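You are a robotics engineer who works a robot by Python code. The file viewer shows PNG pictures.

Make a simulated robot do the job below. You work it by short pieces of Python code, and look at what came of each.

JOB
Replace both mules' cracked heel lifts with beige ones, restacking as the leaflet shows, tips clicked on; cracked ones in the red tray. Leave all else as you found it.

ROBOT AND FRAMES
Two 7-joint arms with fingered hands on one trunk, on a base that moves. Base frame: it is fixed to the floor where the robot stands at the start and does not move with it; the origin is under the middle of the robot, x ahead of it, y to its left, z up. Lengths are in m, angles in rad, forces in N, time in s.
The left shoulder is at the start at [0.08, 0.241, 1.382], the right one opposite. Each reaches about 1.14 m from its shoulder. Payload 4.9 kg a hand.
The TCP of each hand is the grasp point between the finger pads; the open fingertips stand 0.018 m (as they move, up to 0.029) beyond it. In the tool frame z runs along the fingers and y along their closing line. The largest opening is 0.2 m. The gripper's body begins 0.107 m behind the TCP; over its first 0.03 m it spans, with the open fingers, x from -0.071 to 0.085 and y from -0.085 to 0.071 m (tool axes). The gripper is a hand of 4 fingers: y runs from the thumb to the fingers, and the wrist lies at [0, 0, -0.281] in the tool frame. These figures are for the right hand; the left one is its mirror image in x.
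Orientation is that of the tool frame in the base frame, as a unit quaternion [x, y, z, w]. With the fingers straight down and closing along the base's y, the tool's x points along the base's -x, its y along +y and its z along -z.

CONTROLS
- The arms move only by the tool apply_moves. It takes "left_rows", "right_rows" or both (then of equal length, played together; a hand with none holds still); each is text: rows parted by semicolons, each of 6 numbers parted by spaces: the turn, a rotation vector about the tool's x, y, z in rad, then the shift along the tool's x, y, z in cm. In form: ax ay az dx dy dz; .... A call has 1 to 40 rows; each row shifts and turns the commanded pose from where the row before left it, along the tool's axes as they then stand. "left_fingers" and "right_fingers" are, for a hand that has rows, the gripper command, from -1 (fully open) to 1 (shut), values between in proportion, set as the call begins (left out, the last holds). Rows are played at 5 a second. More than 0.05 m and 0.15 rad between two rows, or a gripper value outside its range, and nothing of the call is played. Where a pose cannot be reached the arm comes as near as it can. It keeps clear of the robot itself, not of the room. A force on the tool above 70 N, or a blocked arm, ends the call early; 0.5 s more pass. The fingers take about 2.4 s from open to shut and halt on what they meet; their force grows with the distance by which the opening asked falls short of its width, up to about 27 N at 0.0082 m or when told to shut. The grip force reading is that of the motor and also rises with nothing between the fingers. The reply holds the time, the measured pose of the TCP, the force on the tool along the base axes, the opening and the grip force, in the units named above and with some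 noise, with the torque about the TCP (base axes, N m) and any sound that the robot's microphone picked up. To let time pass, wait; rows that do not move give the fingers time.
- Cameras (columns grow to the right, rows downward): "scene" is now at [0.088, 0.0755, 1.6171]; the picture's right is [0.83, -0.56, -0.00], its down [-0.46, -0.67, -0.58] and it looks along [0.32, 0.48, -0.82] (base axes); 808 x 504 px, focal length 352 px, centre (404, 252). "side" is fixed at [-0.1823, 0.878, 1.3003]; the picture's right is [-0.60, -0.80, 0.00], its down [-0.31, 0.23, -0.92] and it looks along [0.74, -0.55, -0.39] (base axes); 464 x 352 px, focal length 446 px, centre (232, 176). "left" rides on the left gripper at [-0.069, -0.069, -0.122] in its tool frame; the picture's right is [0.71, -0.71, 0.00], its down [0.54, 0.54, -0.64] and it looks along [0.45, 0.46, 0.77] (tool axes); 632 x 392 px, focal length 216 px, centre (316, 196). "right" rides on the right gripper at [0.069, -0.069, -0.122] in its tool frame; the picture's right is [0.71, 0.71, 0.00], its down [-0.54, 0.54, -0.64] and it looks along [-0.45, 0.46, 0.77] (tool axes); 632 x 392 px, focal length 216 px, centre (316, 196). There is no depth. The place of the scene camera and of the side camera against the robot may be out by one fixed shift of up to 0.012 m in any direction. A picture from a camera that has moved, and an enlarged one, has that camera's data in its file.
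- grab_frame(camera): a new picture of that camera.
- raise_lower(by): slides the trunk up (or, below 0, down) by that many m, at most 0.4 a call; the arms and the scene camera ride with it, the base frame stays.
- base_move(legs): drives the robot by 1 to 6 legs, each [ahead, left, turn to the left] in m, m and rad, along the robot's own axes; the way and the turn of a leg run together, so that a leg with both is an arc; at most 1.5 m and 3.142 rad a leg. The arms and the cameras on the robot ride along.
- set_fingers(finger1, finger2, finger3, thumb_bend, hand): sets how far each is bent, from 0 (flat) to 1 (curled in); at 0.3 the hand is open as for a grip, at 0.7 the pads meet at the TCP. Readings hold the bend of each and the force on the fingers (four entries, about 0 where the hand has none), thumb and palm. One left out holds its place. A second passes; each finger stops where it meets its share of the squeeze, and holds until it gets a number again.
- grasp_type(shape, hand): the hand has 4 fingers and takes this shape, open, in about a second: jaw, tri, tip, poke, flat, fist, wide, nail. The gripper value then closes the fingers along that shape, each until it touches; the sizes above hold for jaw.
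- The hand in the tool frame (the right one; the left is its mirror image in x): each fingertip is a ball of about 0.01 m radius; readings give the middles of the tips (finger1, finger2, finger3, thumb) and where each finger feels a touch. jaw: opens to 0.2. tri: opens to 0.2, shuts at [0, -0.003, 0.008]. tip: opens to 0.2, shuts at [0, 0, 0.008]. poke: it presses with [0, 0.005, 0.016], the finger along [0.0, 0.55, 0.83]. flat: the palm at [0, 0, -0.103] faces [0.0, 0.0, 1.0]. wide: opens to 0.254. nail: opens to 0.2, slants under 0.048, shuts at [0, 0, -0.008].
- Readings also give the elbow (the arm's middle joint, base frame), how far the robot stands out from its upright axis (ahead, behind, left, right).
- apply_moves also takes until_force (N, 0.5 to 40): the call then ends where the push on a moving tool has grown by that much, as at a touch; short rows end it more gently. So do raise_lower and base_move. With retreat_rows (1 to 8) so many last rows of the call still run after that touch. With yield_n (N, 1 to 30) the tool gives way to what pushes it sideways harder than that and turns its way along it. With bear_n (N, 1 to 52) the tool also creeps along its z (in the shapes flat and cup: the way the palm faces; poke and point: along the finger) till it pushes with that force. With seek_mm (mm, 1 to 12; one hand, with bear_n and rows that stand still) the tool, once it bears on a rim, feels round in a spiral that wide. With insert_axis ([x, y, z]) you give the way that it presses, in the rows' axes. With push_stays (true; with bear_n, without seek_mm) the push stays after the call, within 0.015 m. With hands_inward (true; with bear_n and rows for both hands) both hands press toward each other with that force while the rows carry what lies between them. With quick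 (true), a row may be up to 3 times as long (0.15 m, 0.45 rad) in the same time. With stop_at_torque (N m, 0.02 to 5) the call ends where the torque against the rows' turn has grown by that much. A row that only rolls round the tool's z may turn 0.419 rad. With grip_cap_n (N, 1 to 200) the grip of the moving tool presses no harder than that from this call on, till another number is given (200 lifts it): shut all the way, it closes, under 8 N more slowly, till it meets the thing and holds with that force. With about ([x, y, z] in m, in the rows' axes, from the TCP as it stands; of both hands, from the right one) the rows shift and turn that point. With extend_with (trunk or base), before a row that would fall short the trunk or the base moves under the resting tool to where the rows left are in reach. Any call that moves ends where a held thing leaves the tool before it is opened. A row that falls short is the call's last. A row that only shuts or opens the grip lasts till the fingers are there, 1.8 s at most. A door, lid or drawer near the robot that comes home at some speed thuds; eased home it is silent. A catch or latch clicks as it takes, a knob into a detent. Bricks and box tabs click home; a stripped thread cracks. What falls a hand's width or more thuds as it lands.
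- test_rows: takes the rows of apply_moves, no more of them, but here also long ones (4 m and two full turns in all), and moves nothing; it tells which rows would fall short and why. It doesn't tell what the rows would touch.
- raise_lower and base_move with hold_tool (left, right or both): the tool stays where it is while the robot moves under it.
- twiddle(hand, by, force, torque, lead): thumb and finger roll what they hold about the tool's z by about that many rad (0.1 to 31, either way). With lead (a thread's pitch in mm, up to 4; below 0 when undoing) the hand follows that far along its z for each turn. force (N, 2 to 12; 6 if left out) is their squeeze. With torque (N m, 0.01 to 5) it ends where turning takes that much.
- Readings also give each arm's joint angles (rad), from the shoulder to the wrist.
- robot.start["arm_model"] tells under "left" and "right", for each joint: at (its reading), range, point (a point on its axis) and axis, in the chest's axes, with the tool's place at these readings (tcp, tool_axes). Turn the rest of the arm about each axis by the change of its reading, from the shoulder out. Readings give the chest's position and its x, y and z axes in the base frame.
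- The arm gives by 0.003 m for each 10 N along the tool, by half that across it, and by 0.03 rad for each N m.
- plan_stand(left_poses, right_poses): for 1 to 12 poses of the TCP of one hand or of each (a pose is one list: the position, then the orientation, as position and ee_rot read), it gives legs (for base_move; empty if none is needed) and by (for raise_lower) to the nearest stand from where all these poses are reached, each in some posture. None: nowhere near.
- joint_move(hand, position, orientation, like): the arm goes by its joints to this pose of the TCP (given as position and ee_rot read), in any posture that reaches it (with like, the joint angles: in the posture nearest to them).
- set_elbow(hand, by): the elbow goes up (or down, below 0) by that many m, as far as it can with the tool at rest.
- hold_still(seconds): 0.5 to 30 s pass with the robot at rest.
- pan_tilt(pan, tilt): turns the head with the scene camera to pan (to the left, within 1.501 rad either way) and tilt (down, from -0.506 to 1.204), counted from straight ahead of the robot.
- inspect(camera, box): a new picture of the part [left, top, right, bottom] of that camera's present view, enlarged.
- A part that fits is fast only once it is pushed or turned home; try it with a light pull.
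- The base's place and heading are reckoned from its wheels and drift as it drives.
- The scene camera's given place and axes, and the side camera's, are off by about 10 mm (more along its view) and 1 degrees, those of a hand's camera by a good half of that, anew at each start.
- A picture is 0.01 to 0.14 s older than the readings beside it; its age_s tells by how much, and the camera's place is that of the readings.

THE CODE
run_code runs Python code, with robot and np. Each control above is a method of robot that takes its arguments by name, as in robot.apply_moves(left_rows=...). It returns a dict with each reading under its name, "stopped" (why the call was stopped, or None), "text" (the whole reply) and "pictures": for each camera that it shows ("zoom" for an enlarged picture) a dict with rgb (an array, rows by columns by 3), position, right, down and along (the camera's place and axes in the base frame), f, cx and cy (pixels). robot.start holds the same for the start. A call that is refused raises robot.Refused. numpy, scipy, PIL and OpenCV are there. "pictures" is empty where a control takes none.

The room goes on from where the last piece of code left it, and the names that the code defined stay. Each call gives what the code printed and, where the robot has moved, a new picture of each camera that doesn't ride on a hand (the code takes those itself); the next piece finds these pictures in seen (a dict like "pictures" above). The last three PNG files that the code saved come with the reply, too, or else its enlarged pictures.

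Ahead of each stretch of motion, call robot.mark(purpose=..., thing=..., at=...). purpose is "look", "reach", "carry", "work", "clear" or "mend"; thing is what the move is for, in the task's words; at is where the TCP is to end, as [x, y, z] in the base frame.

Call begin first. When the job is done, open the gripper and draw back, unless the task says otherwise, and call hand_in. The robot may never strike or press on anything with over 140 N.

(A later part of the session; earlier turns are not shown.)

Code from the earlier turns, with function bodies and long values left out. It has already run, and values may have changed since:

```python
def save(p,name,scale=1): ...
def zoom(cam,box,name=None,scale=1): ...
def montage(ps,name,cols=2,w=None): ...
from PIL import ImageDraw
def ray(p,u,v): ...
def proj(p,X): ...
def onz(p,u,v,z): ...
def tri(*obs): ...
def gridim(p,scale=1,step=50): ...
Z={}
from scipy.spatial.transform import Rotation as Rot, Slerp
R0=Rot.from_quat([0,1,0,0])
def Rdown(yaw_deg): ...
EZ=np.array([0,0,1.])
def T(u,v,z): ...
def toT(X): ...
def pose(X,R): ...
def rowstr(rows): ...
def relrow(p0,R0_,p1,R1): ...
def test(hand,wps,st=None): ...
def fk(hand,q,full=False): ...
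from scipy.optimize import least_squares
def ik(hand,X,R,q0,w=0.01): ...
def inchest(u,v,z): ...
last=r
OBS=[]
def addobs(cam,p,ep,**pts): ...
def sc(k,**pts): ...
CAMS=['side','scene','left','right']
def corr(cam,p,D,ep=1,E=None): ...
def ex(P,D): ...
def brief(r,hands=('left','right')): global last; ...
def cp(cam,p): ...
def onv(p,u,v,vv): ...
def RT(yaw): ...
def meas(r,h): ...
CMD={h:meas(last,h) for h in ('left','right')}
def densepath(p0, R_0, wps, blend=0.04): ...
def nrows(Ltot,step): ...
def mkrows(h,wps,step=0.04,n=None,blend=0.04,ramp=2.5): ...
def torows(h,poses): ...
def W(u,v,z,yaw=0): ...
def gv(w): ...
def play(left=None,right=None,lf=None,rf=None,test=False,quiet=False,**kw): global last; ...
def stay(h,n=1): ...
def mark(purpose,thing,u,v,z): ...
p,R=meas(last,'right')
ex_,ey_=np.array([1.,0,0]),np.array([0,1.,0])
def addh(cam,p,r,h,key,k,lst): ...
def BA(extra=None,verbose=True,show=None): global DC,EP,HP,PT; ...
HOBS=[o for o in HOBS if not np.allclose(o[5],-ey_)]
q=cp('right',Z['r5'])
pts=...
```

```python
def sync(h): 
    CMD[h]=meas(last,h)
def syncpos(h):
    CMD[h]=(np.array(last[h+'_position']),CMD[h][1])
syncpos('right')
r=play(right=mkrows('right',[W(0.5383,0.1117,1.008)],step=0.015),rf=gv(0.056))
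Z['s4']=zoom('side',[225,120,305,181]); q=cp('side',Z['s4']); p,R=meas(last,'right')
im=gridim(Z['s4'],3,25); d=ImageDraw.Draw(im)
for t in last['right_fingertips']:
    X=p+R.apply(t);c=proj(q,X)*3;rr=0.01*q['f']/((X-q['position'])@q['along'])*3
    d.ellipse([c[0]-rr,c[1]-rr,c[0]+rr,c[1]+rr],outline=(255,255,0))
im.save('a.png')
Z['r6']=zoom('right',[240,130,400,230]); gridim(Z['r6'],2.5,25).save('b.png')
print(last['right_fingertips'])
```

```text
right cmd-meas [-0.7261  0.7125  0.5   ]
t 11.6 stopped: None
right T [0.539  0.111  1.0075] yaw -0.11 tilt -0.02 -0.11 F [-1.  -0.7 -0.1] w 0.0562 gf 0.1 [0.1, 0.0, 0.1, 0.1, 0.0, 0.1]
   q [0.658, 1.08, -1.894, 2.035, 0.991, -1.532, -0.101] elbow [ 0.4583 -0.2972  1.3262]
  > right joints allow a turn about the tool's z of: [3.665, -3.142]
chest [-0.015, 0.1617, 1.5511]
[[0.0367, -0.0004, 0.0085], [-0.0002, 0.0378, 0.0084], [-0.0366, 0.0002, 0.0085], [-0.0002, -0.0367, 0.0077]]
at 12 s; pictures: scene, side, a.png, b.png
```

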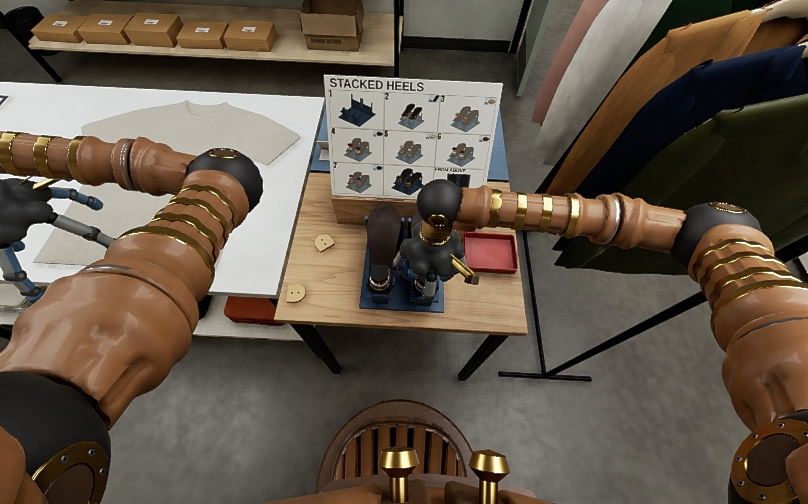

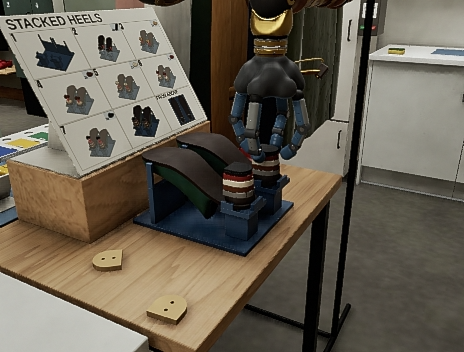

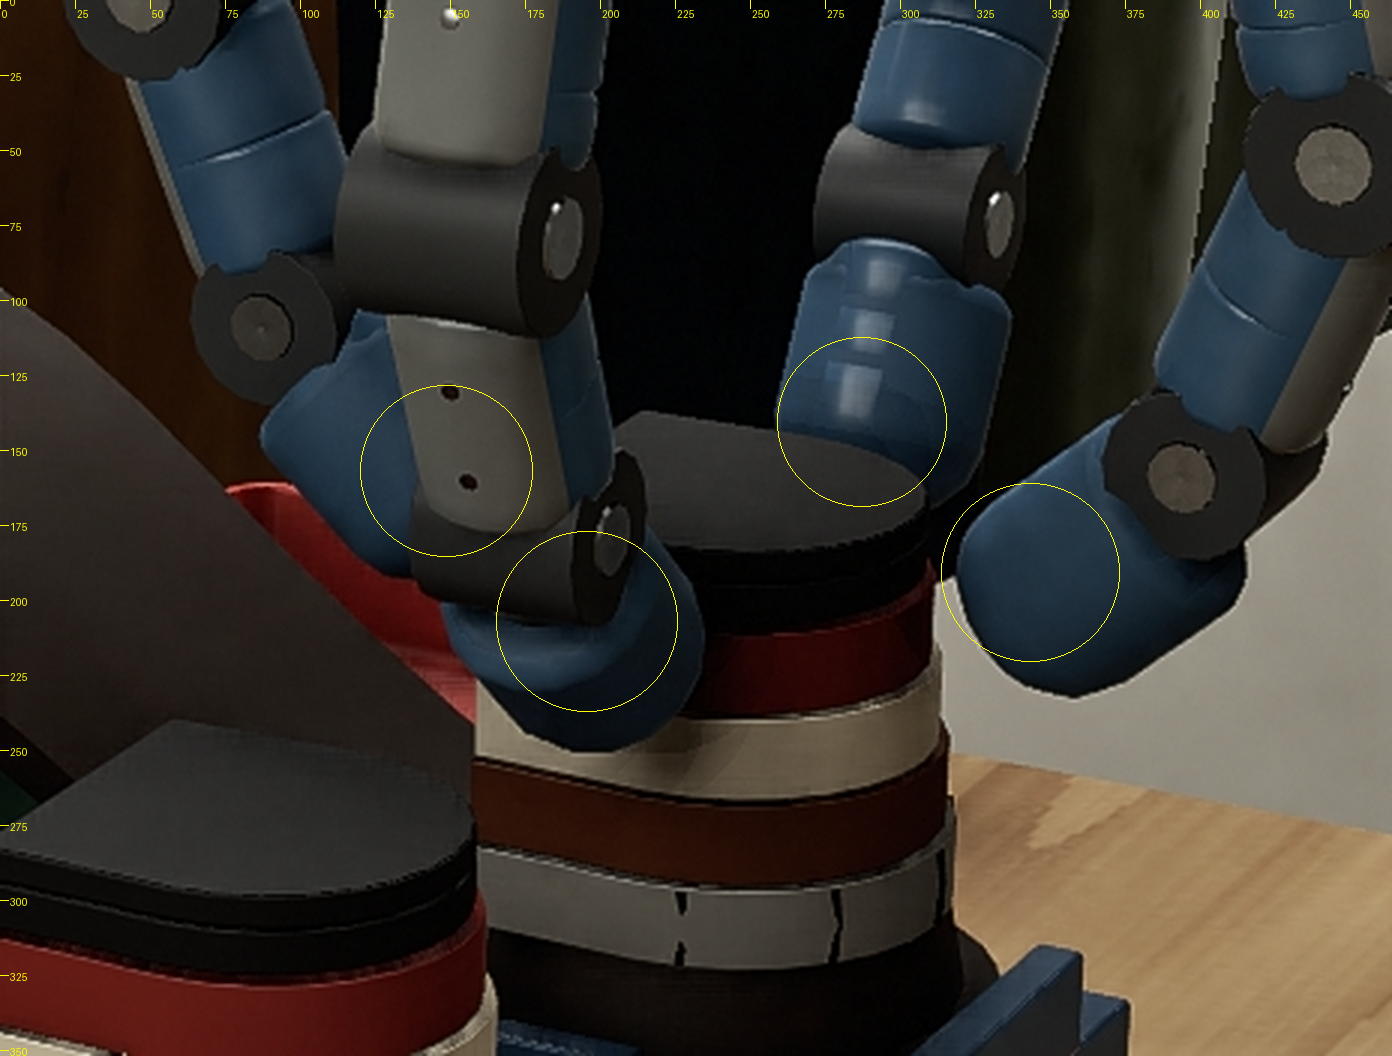

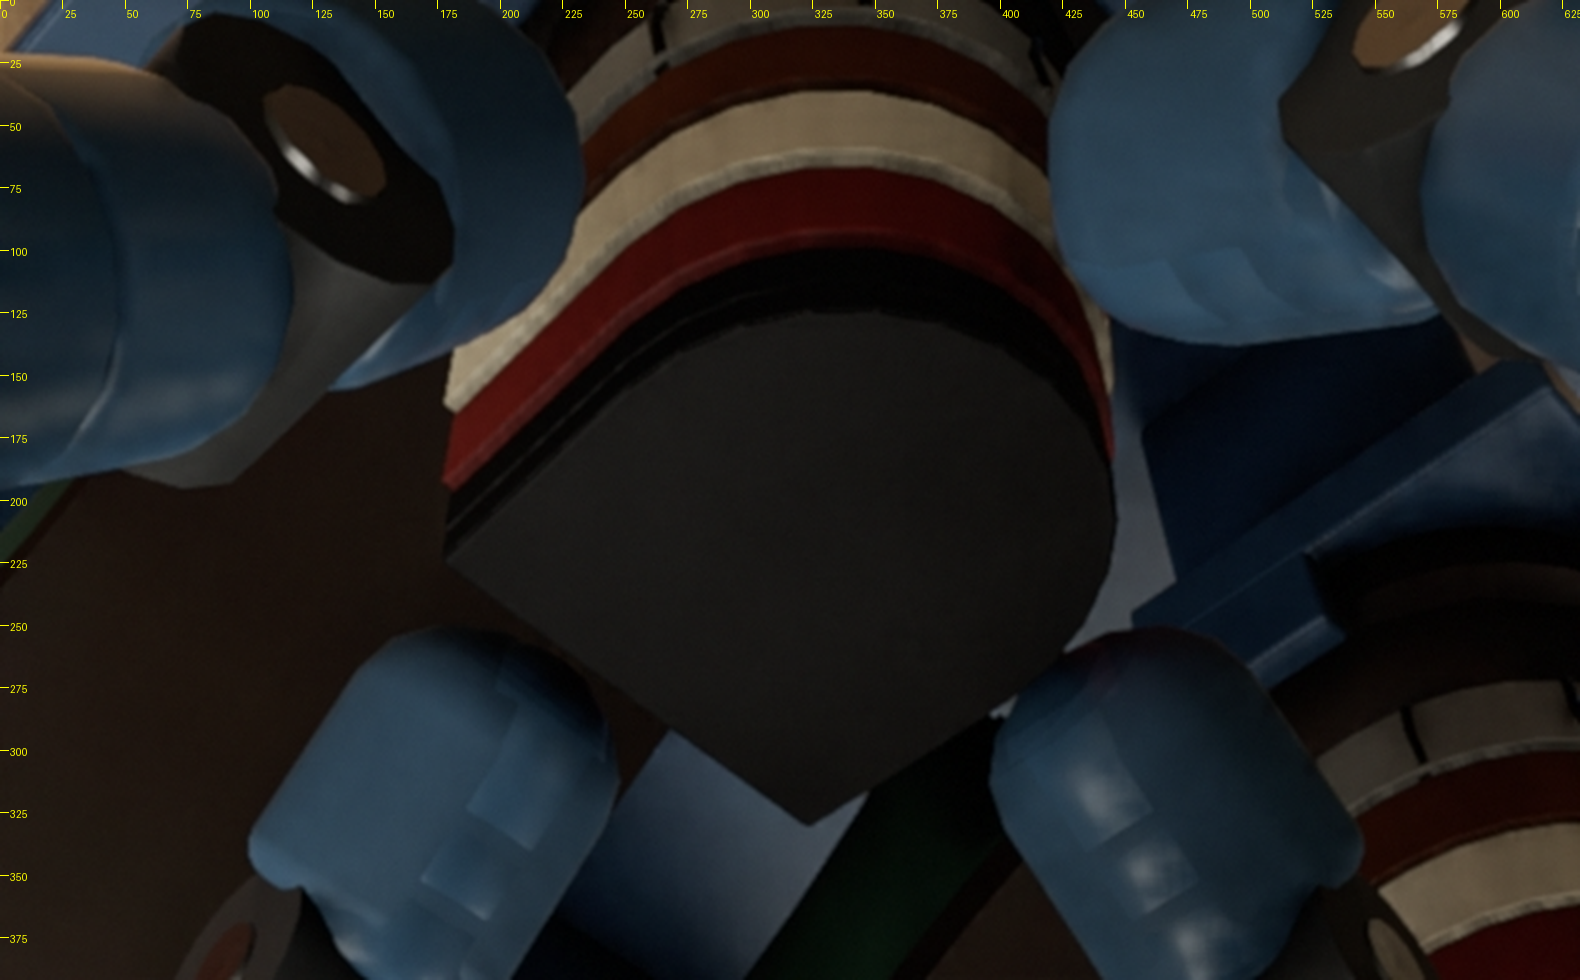

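```python
mark('work','heel tip of the right mule',0.5383,0.1117,1.035)
r=play(right=stay('right',1),rf=1,grip_cap_n=20); print(r['text'])
Z['s5']=zoom('side',[225,120,305,181]); gridim(Z['s5'],2,25).save('a.png')
Z['r7']=zoom('right',[240,130,400,230]); gridim(Z['r7'],2,25).save('b.png')
```

```text
right cmd-meas [-0.7184  0.4891  0.9   ]
t 13.0 stopped: None
right T [0.539  0.1112 1.0071] yaw -0.11 tilt -0.02 -0.11 F [-0.2 -0.4  0.1] w 0.0395 gf 19.9 [18.3, 17.0, 17.7, 0.0, 15.9, 0.0]
   q [0.658, 1.08, -1.894, 2.035, 0.99, -1.532, -0.101] elbow [ 0.4583 -0.2972  1.3262]
  > right joints allow a turn about the tool's z of: [3.665, -3.142]
chest [-0.0149, 0.1619, 1.551]
clock: 13.0
left_position: [0.1009, 0.9942, 1.1348]
left_ee_rot: [-0.212, 0.977, -0.001, 0.0]
left_wrist_force: [0.2, -0.5, -0.2]
left_mean force: [0.22, 0.15, -0.27]
left_ft_torque: [0.01, 0.01, -0.01]
left_grip_width: 0.2001
left_grasp_force: 0.1
left_shape: jaw
left_bend: [0.3, 0.3, 0.3, 0.3]
left_finger forces: [0.0, 0.0, 0.0, 0.0, 0.1, 0.0]
left_fingertips: [[-0.1102, 0.0, 0.0084], [0.0002, 0.1098, 0.0078], [0.1098, -0.0005, 0.0087], [0.0006, -0.1099, 0.0079]]
left_joint angles: [0.052, 1.058, 1.395, 1.763, -1.082, -1.819, -0.138]
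left_elbow: [0.2821, 0.6262, 1.3362]
right_position: [0.4438, 0.3255, 1.0071]
right_ee_rot: [-0.212, 0.977, -0.001, 0.0]
right_wrist_force: [0.0, -0.4, 0.1]
right_mean force: [-0.11, -0.01, 0.27]
right_ft_torque: [0.02, 0.02, 0.04]
right_grip_width: 0.0395
right_grasp_force: 19.9
right_shape: jaw
right_bend: [0.63, 0.62, 0.63, 0.62]
right_finger forces: [18.3, 17.0, 17.7, 0.0, 15.9, 0.0]
right_fingertips: [[0.0292, -0.0014, 0.0091], [-0.0003, 0.0299, 0.0066], [-0.0291, 0.0002, 0.0079], [0.0004, -0.0253, 0.0073]]
right_touch: [[0.0222, -0.0001, 0.0078], [-0.0009, 0.0232, 0.0078], [-0.022, -0.0005, 0.0074], [0.0002, -0.0197, 0.0072]]
right_joint angles: [0.658, 1.08, -1.894, 2.035, 0.99, -1.532, -0.101]
right_elbow: [0.5404, -0.0794, 1.3262]
right joints allow a turn about the tool's z of: [3.665, -3.142]
trunk travel left (down, up): [-0.57, 0.27]
robot x, y, heading: [-0.0189, 0.1579, 0.428]
stands out: [0.577, 0.3, 0.83, 0.516]
chest position: [-0.0149, 0.1619, 1.551]
chest axes: [[0.9102, 0.4141, -0.0045], [-0.4141, 0.9102, -0.0011], [0.0037, 0.0028, 1.0]]
head pan, tilt: [0.051, 1.051]
at 13 s; pictures: scene, side, a.png, b.png
```

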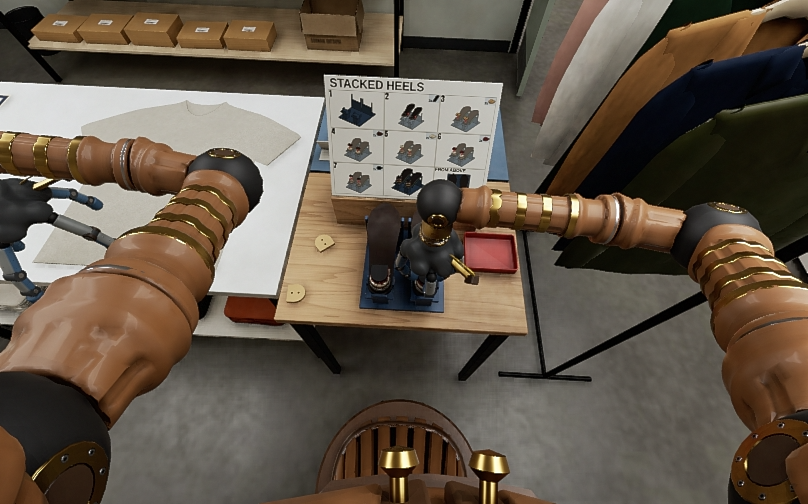

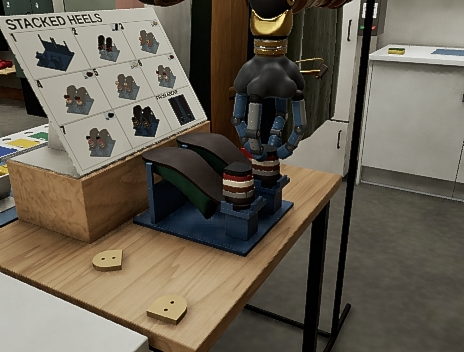

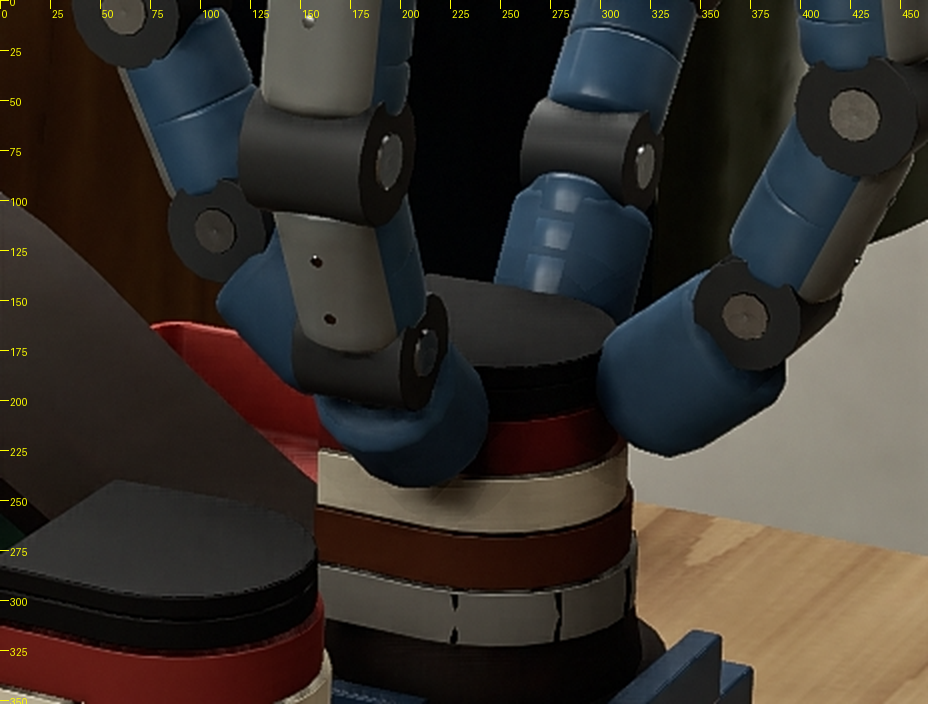

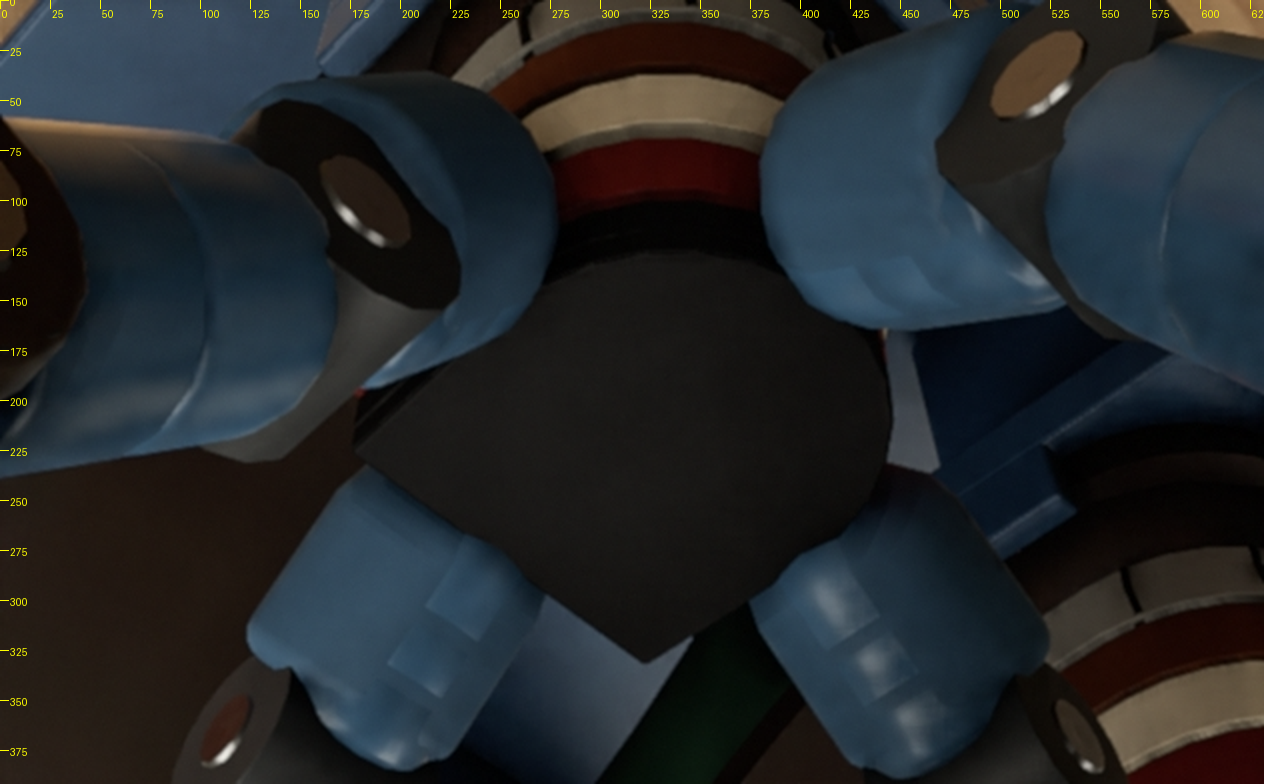

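```python
G={}
G['tipR']=dict(pose=CMD['right'],r=last,pic=Z['r7'])
def up(h,dz,n,still=0):
    p,R=CMD[h]; return [(p+EZ*dz*(i+1)/n,R) for i in range(n)]+[(p+EZ*dz,R)]*still
r=play(right=up('right',0.005,4,2),until_force=20)
Z['s6']=zoom('side',[225,120,325,196]); gridim(Z['s6'],3,25).save('a.png')
```

```text
right cmd-meas [-1.2869  1.4093  0.3   ]
t 14.6 stopped: None
right T [0.5396 0.1103 1.0127] yaw -0.11 tilt -0.02 -0.11 F [ 0.2 -0.2 -1.1] w 0.0395 gf 20.3 [17.9, 17.7, 18.5, 0.0, 16.2, 0.1]
   q [0.658, 1.086, -1.885, 2.044, 0.998, -1.541, -0.099] elbow [ 0.4576 -0.297   1.3316]
  > right joints allow a turn about the tool's z of: [3.491, -3.142]
  > heard: pop
chest [-0.0149, 0.1618, 1.5511]
at 15 s; pictures: scene, side, a.png
```

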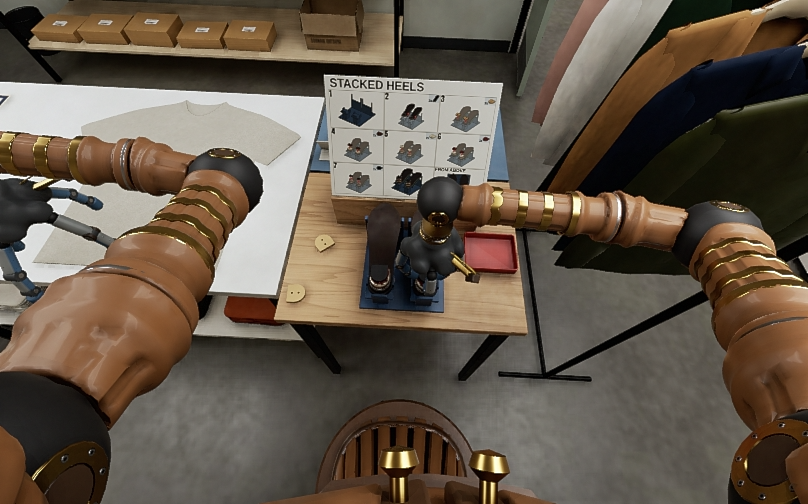

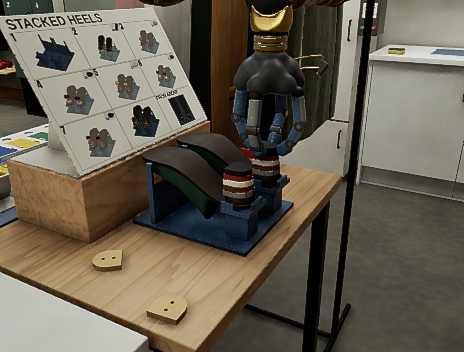

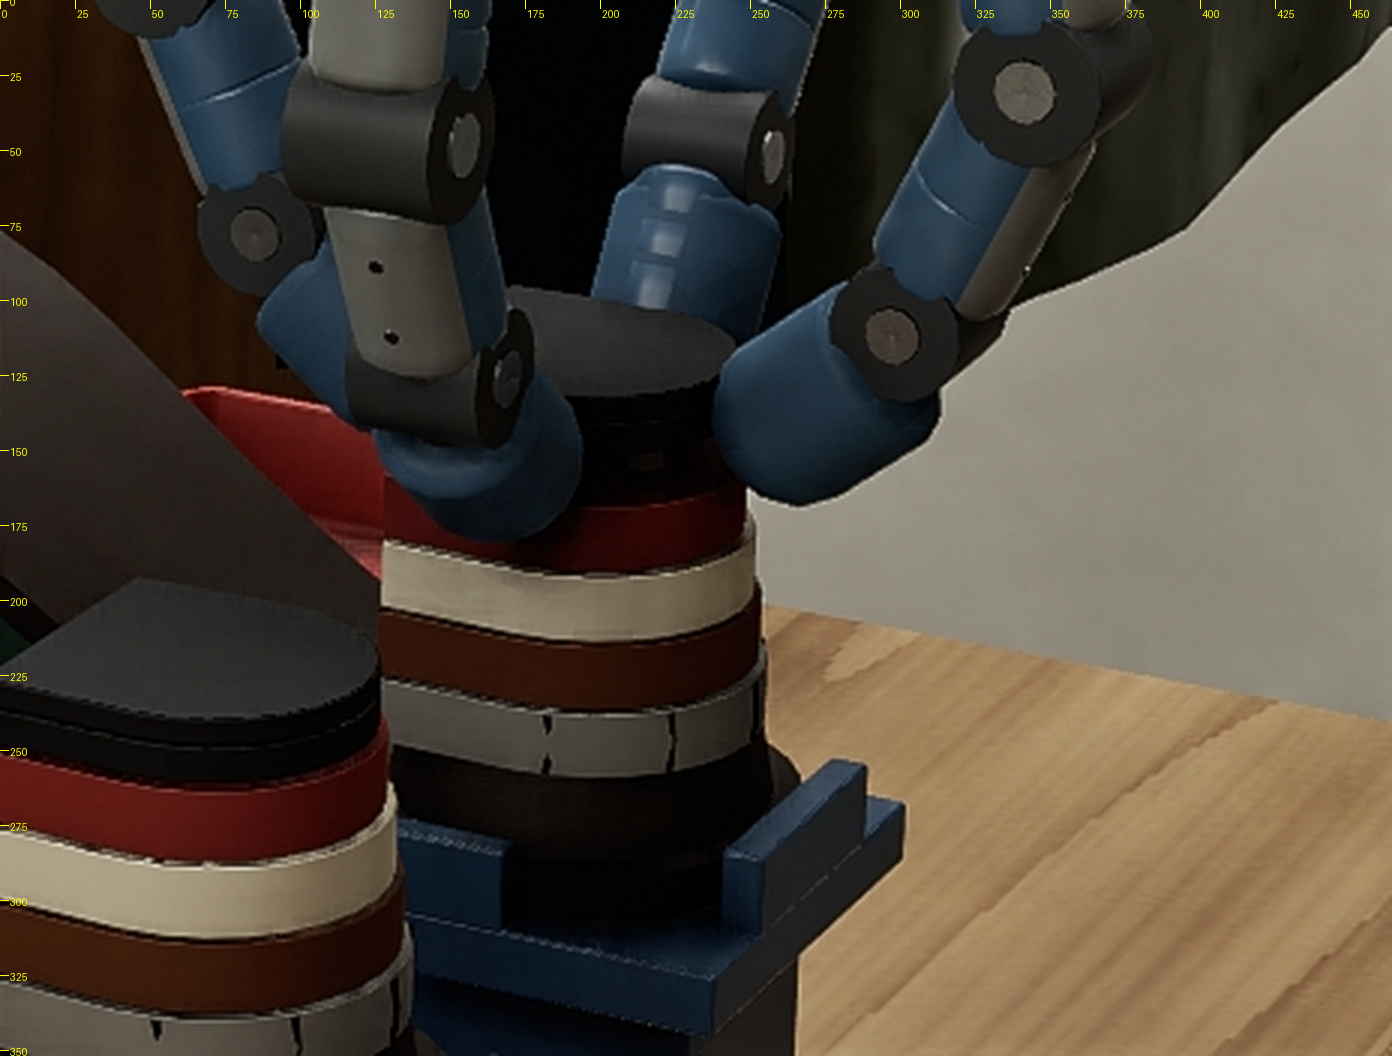

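```python
mark('carry','heel tip of the right mule',0.55,-0.115,0.878)
r=play(right=up('right',0.024,3))
Z['s7']=zoom('side',[230,115,308,174]); gridim(Z['s7'],3,25).save('a.png')
Z['r8']=zoom('right',[250,110,410,230]); gridim(Z['r8'],2.5,25).save('b.png')
G['tipR']['hover']=dict(pose=CMD['right'],r=last,pic=Z['r8'],side=Z['s7'])
```

```text
right cmd-meas [-0.2638  0.2809 -0.3   ]
t 15.6 stopped: None
right T [0.5386 0.1114 1.0373] yaw -0.11 tilt -0.02 -0.11 F [0.7 0.2 0.3] w 0.0396 gf 20.3 [18.2, 17.9, 18.7, 0.1, 16.1, 0.0]
   q [0.651, 1.112, -1.855, 2.075, 1.033, -1.566, -0.079] elbow [ 0.4659 -0.2978  1.3429]
  > right joints allow a turn about the tool's z of: [3.491, -3.142]
chest [-0.0148, 0.1627, 1.5538]
at 16 s; pictures: scene, side, a.png, b.png
```

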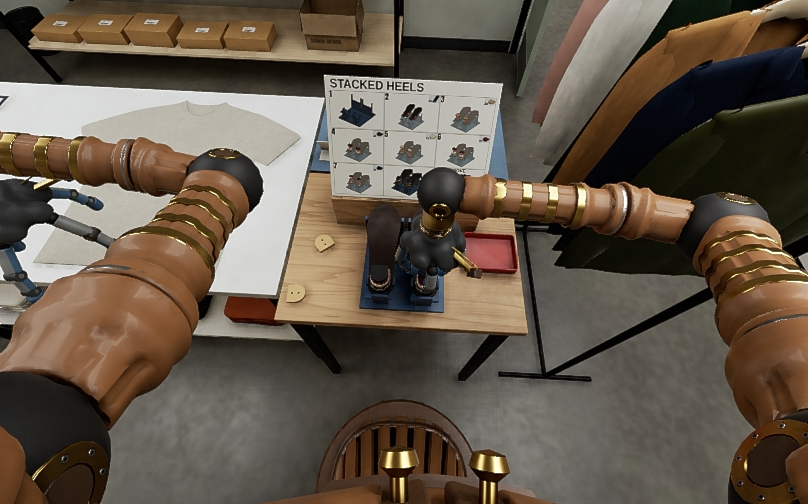

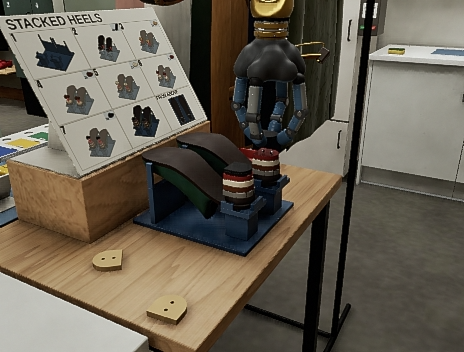

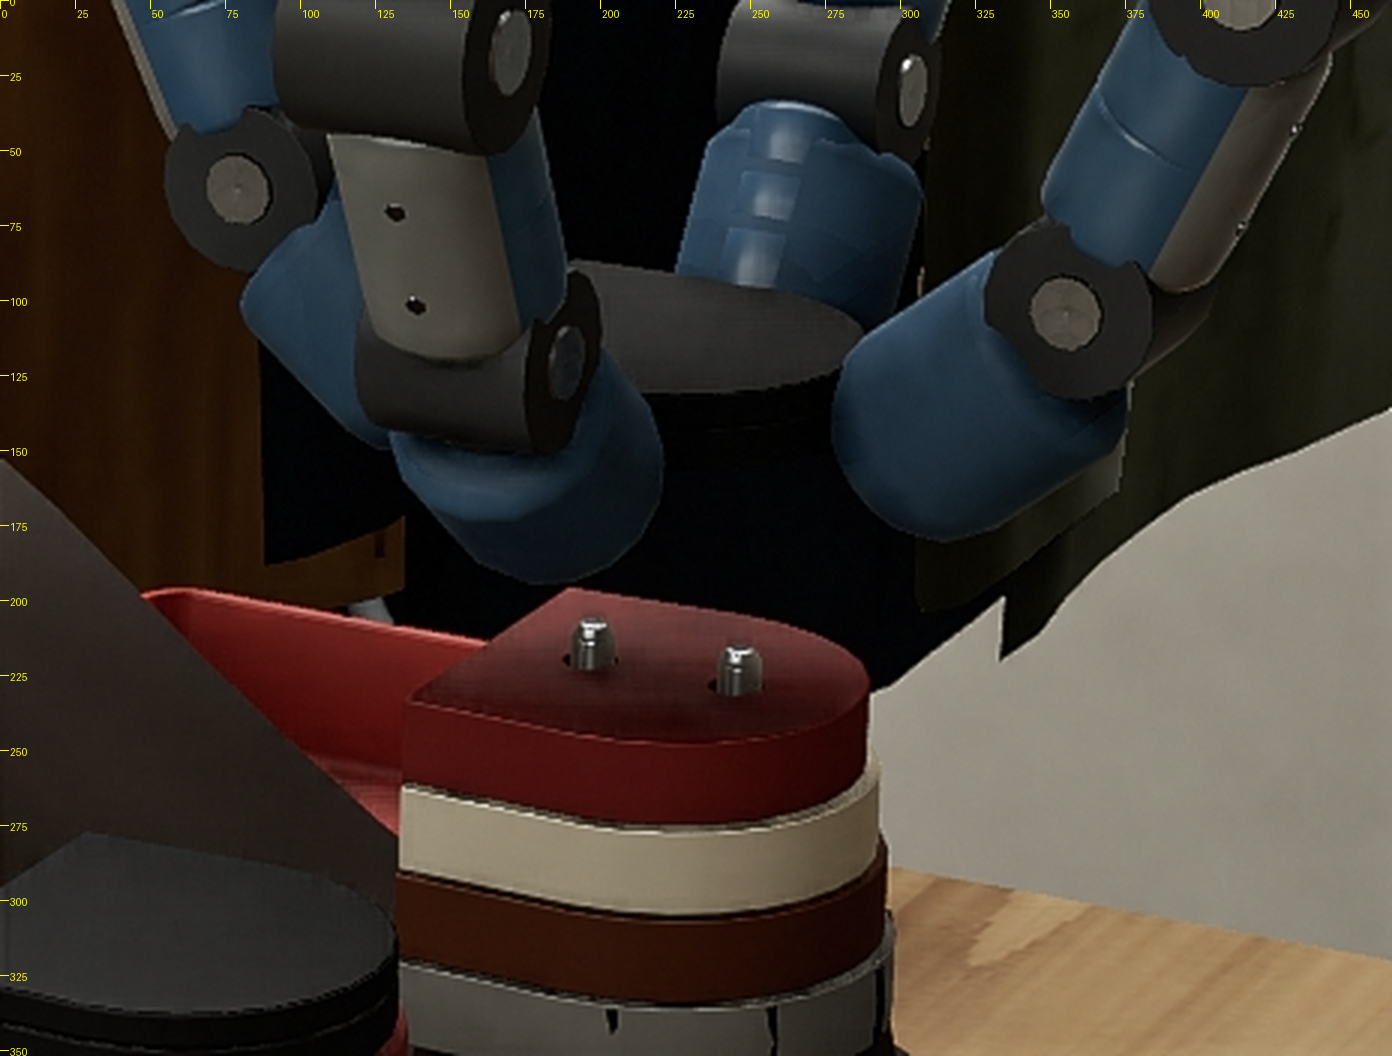

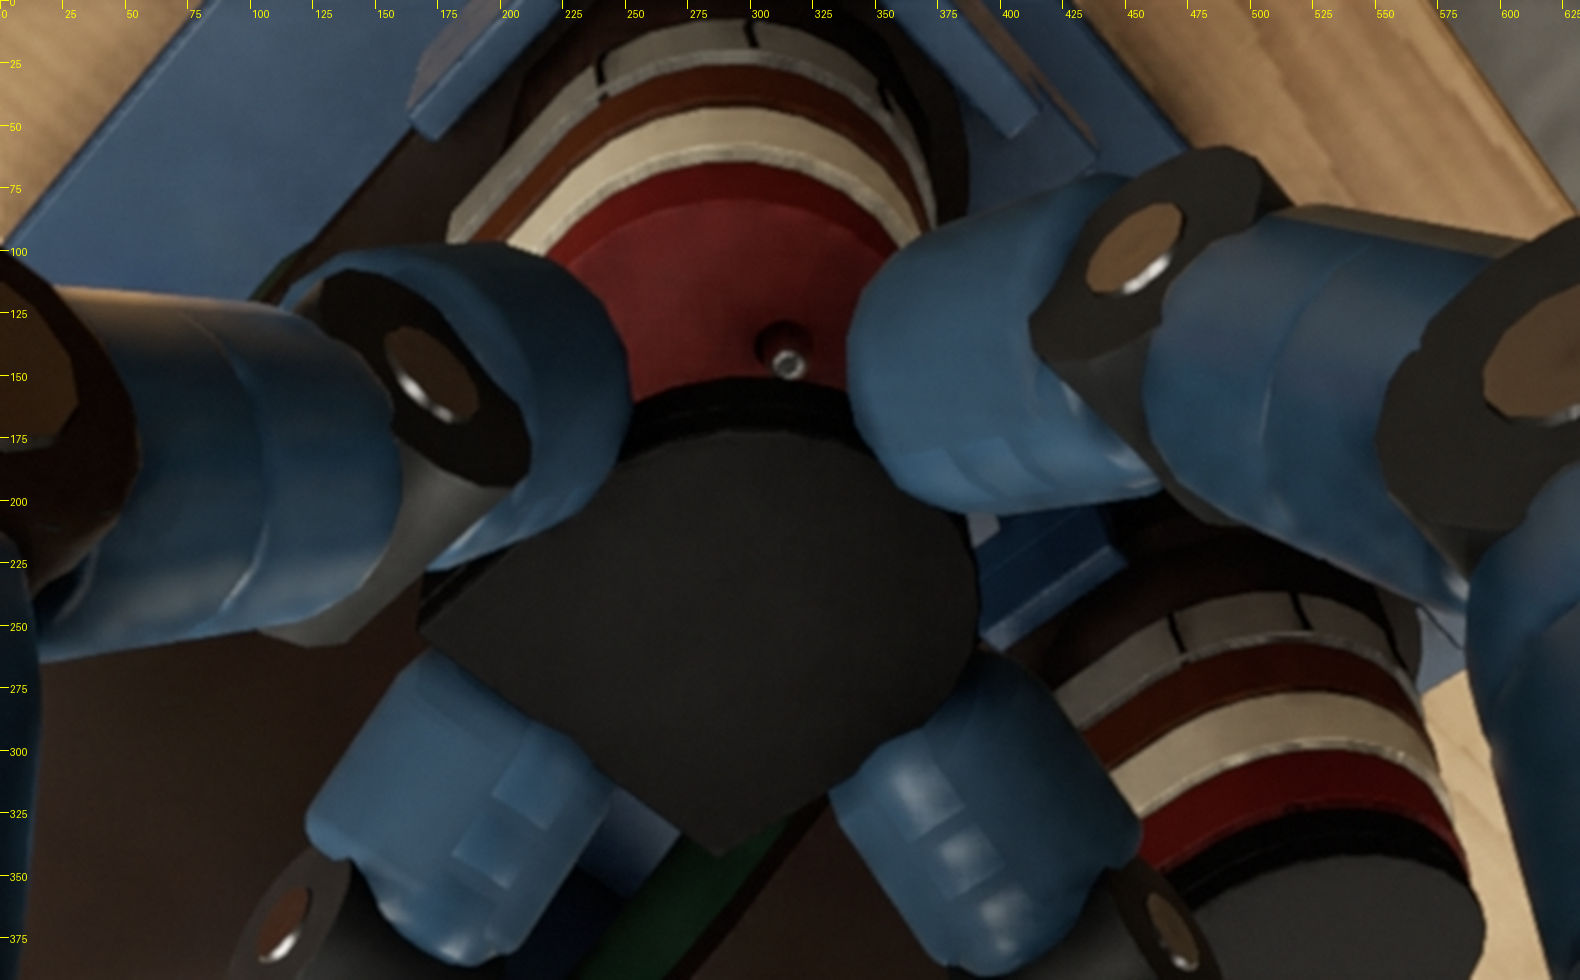

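```python
def chestpose(r): return np.array(r['chest position']),np.array(r['chest axes']).T
def simpath(h,poses,r=None,q=None):
    r=r or last;c,A=chestpose(r);q=np.array(r[h+'_joint angles']) if q is None else np.array(q);out=[]
    for X,R in poses:
        q,e=ik(h,A.T@(X-c),Rot.from_matrix(A.T)*R,q,w=0.02)
        pts=fk(h,q,True)[2];out.append((toT(X),toT(c+A@pts[3]),q.copy(),e))
    return out
sc_=cp('scene',seen['scene']);sd=cp('side',seen['side'])
def plane(p,a,b):
    o,d1=ray(p,*a);_,d2=ray(p,*b);n=np.cross(d1,d2);return n/np.linalg.norm(n),o
n1,o1=plane(sc_,(547,374),(690,303));n2,o2=plane(sd,(371,2),(336,345))
for z in (0.1,1.3): print('post',toT(np.linalg.solve(np.array([n1,n2,EZ]),[n1@o1,n2@o2,z])))
path=mkrows('right',[W(0.5383,0.1117,1.05),W(0.54,0.0,1.05),W(0.55,-0.105,0.97),W(0.55,-0.105,0.892)],step=0.035,blend=0.05)
for o in simpath('right',path)[::2]: print(*o)
q=cp('scene',Z['c4'])
for n,uv,z in [('tray nl',(1163,588),.885),('tray nr',(1478,598),.885),('tray fl',(1165,368),.885),('tray fr',(1456,381),.885),('table nr',(1536,968),.86),('table nl',(34,884),.86),('box bl',(408,318),.86),('box br',(1227,361),.86)]: print(n,toT(onz(q,uv[0]/2,uv[1]/2,z)))
print(play(right=path,test=True))
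```

```text
post [ 0.4831 -0.4523  0.1   ]
post [ 0.5121 -0.5258  1.3   ]
[0.5383 0.1111 1.0447] [ 0.4671 -0.297   1.3473] [ 0.6464  1.1156 -1.8444  2.0691  1.0452 -1.5682 -0.0861] 4.567667337700494e-06
[0.5391 0.0581 1.05  ] [ 0.4417 -0.3441  1.3602] [ 0.7761  1.1513 -1.8817  2.1263  1.0552 -1.5488 -0.1504] 2.044658778145631e-05
[ 0.5412 -0.0062  1.0391] [ 0.4027 -0.3936  1.3726] [ 0.9267  1.1874 -1.9441  2.1496  1.0481 -1.4927 -0.2561] 2.240651708337701e-05
[ 0.5458 -0.061   1.0036] [ 0.3663 -0.424   1.3744] [ 1.0384  1.1988 -2.0248  2.1047  1.0147 -1.4039 -0.3722] 2.147504817955428e-05
[ 0.5497 -0.1014  0.9534] [ 0.3411 -0.4355  1.3647] [ 1.1023  1.1817 -2.1046  2.0144  0.9713 -1.3059 -0.4711] 1.7691493597175845e-05
[ 0.55   -0.105   0.8999] [ 0.337  -0.4234  1.34  ] [ 1.0946  1.1245 -2.1616  1.9118  0.9167 -1.236  -0.5034] 8.68547223605292e-06
tray nl [ 0.6231 -0.0034  0.885 ]
tray nr [ 0.6269 -0.1532  0.885 ]
tray fl [ 0.7478 -0.0084  0.885 ]
tray fr [ 0.7493 -0.1551  0.885 ]
table nr [ 0.4562 -0.1682  0.86  ]
table nl [0.4558 0.5048 0.86  ]
box bl [0.7702 0.3821 0.86  ]
box br [ 0.7706 -0.0456  0.86  ]
every row is in reach
right fingertips at the last pose, as now bent (base frame): [[0.52, 0.121, 0.884], [0.533, 0.16, 0.885], [0.572, 0.145, 0.884], [0.556, 0.109, 0.885]]
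at 16 s; pictures: scene, side
```

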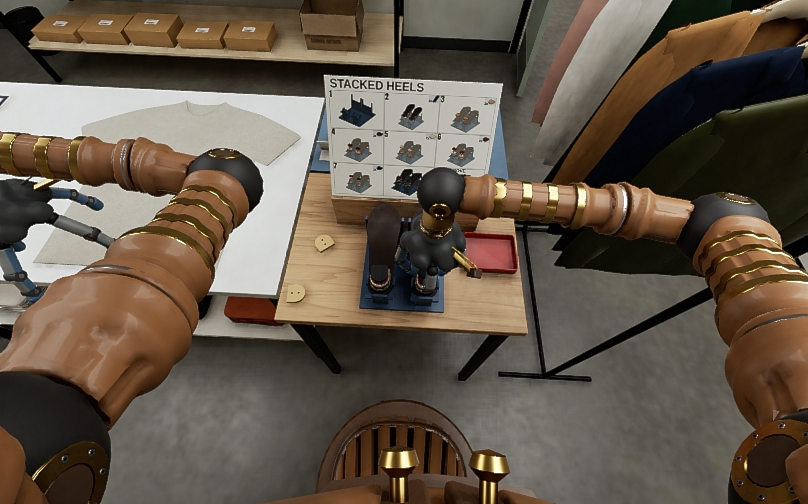

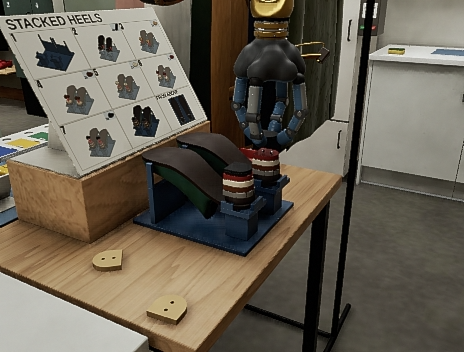

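```python
mark('carry','heel tip of the right mule',0.54,-0.095,0.878)
path=mkrows('right',[W(0.5383,0.1117,1.05),W(0.53,0.0,1.05),W(0.54,-0.095,0.97),W(0.54,-0.095,0.889)],step=0.038,blend=0.05)
r=play(right=path)
r=play(right=up('right',-0.018,9),until_force=2.5)
print(r.get('right_touch'),r['right_fingertips'])
Z['r9']=zoom('right',[240,130,400,230]); gridim(Z['r9'],2,25).save('a.png')
```

```text
right cmd-meas [-2.4114  3.5392  0.5   ]
t 18.7 stopped: None
right T [ 0.5424 -0.0985  0.8885] yaw -0.11 tilt -0.02 -0.11 F [0.  0.3 1.1] w 0.0397 gf 20.1 [18.8, 19.3, 19.4, 0.1, 15.7, 0.1]
   q [1.1, 1.107, -2.18, 1.923, 0.885, -1.239, -0.478] elbow [ 0.333  -0.4205  1.3314]
  > right joints allow a turn about the tool's z of: [4.363, -2.967]
chest [-0.0151, 0.1598, 1.5525]
right cmd-meas [0. 0. 0.]
t 20.7 stopped: stopped in row 7 (right hand): the force on the tool changed by as much as was asked; the commanded pose now lies on the row's line, as far along as the tool got
right T [ 0.5418 -0.0961  0.878 ] yaw -0.11 tilt -0.02 -0.11 F [-0.5  1.7  0.3] w 0.0397 gf 20.6 [18.8, 19.4, 20.0, 0.1, 16.1, 0.1]
   q [1.096, 1.093, -2.19, 1.906, 0.873, -1.229, -0.48] elbow [ 0.3322 -0.4167  1.3245]
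  > right joints allow a turn about the tool's z of: [4.363, -2.967]
  > stopped in row 7 (right hand): the force on the tool changed by as much as was asked; the commanded pose now lies on the row's line, as far along as the tool got
chest [-0.015, 0.1598, 1.5524]
[[0.0217, 0.0009, 0.008], [0.0009, 0.0245, 0.0069], [-0.022, 0.001, 0.0072], [-0.0003, -0.0191, 0.0074]] [[0.0293, 0.0001, 0.008], [-0.0003, 0.0299, 0.0066], [-0.0283, -0.0004, 0.0073], [0.0004, -0.0253, 0.0073]]
at 21 s; pictures: scene, side, a.png
```

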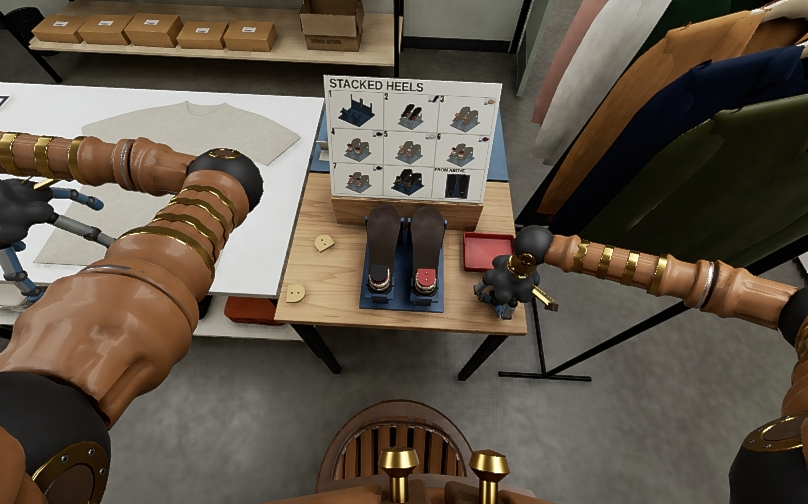

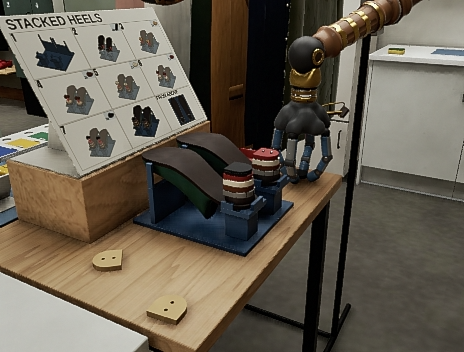

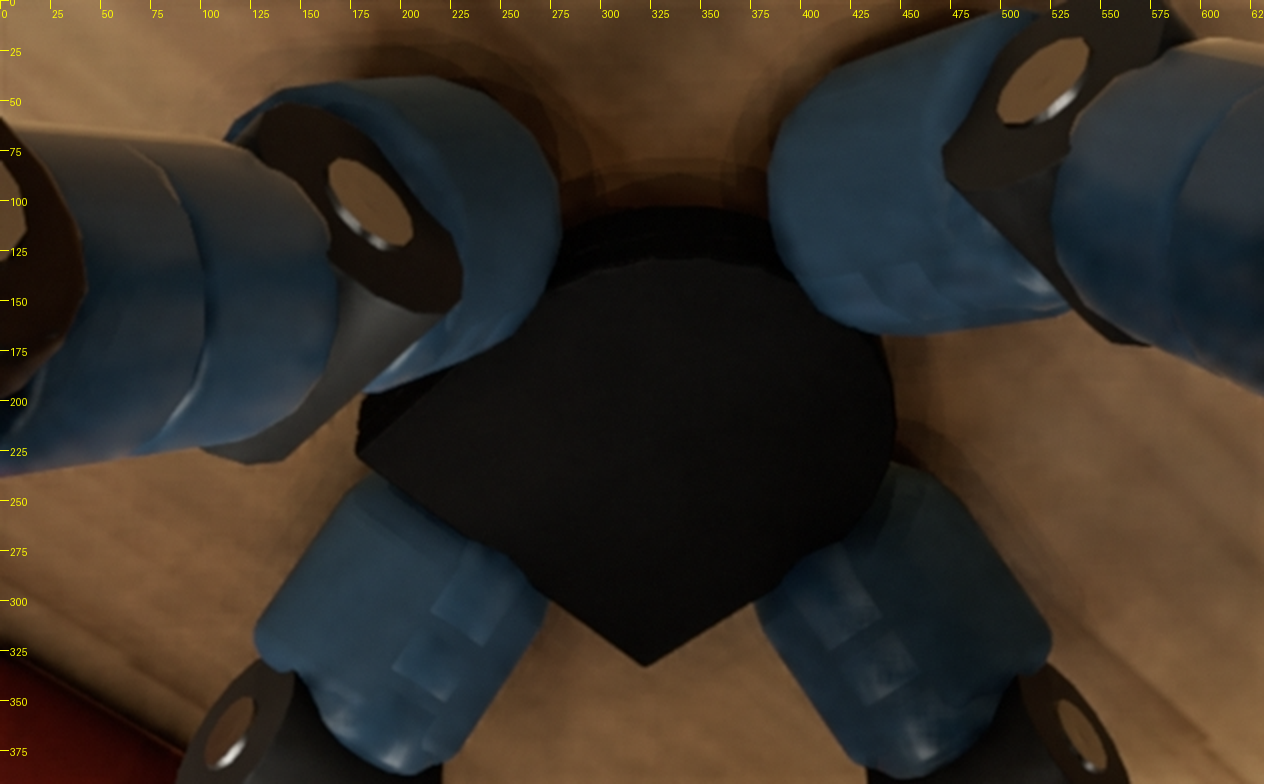

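```python
MOUNT={'right':np.array([0.0686,-0.0686,-0.1222]),'left':np.array([-0.0686,-0.0686,-0.1222])}
def camR(h):
    p=robot.start['pictures'][h];M=np.array([p['right'],p['down'],p['along']]).T
    a=np.sqrt(.5);sg=1 if h=='right' else -1
    s_,c_=0.6416,0.7670
    Mt=np.array([[a,sg*a,0],[-sg*a*c_,a*c_,-s_],[-sg*a*s_,a*s_,c_]]).T
    u_,_,vt=np.linalg.svd(Mt);return u_@vt
CR={h:camR(h) for h in ('left','right')}
def tcp_of(h,p):
    M=np.array([p['right'],p['down'],p['along']]).T;u_,_,vt=np.linalg.svd(M);R=Rot.from_matrix(u_@vt@CR[h].T)
    return np.array(p['position'])-R.apply(MOUNT[h]),R
def showpose(X,R):
    e=(R*R0.inv()).as_rotvec(); ee=(R*RT(0).inv()).as_euler('zyx',degrees=True)
    zt=toT(R.apply([0,0,1]))
    return 'T %s yaw %.2f  z-axis(u,v) deg %.2f %.2f'%(toT(X),ee[0],np.degrees(zt[0]),np.degrees(zt[1]))
def now(h):
    X,R=tcp_of(h,robot.grab_frame(camera=h)['pictures'][h]);print(h,'now',showpose(X,R),'| cmd-now mm',(toT(CMD[h][0])-toT(X))*1000);return X,R
for k in ('r3','r6','r7','r8','r9'): print(k,showpose(*tcp_of('right',Z[k])))
CMD['right']=(T(0.54,-0.095,0.878),RT(0))
now('right')
G['tipR']['table']=CMD['right']
mark('clear','heel tip of the right mule',0.54,-0.095,0.93)
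r=play(right=stay('right',1),rf=gv(0.058),quiet=True)
Z['r10']=zoom('right',[240,130,400,230]); gridim(Z['r10'],2,25).save('a.png')
```

```text
r3 T [0.5387 0.1104 1.0501] yaw -0.14  z-axis(u,v) deg -0.02 0.00
r6 T [0.5406 0.1123 1.0069] yaw -0.17  z-axis(u,v) deg -0.10 -0.07
r7 T [0.5405 0.1125 1.0065] yaw -0.14  z-axis(u,v) deg -0.08 -0.09
r8 T [0.539  0.1115 1.0364] yaw -0.13  z-axis(u,v) deg -0.01 -0.06
r9 T [ 0.541  -0.0962  0.878 ] yaw -0.18  z-axis(u,v) deg -0.03 0.00
right now T [ 0.541  -0.0962  0.878 ] yaw -0.18  z-axis(u,v) deg -0.03 0.00 | cmd-now mm [-0.9859  1.2315  0.0305]
at 22 s; pictures: scene, side, a.png
```

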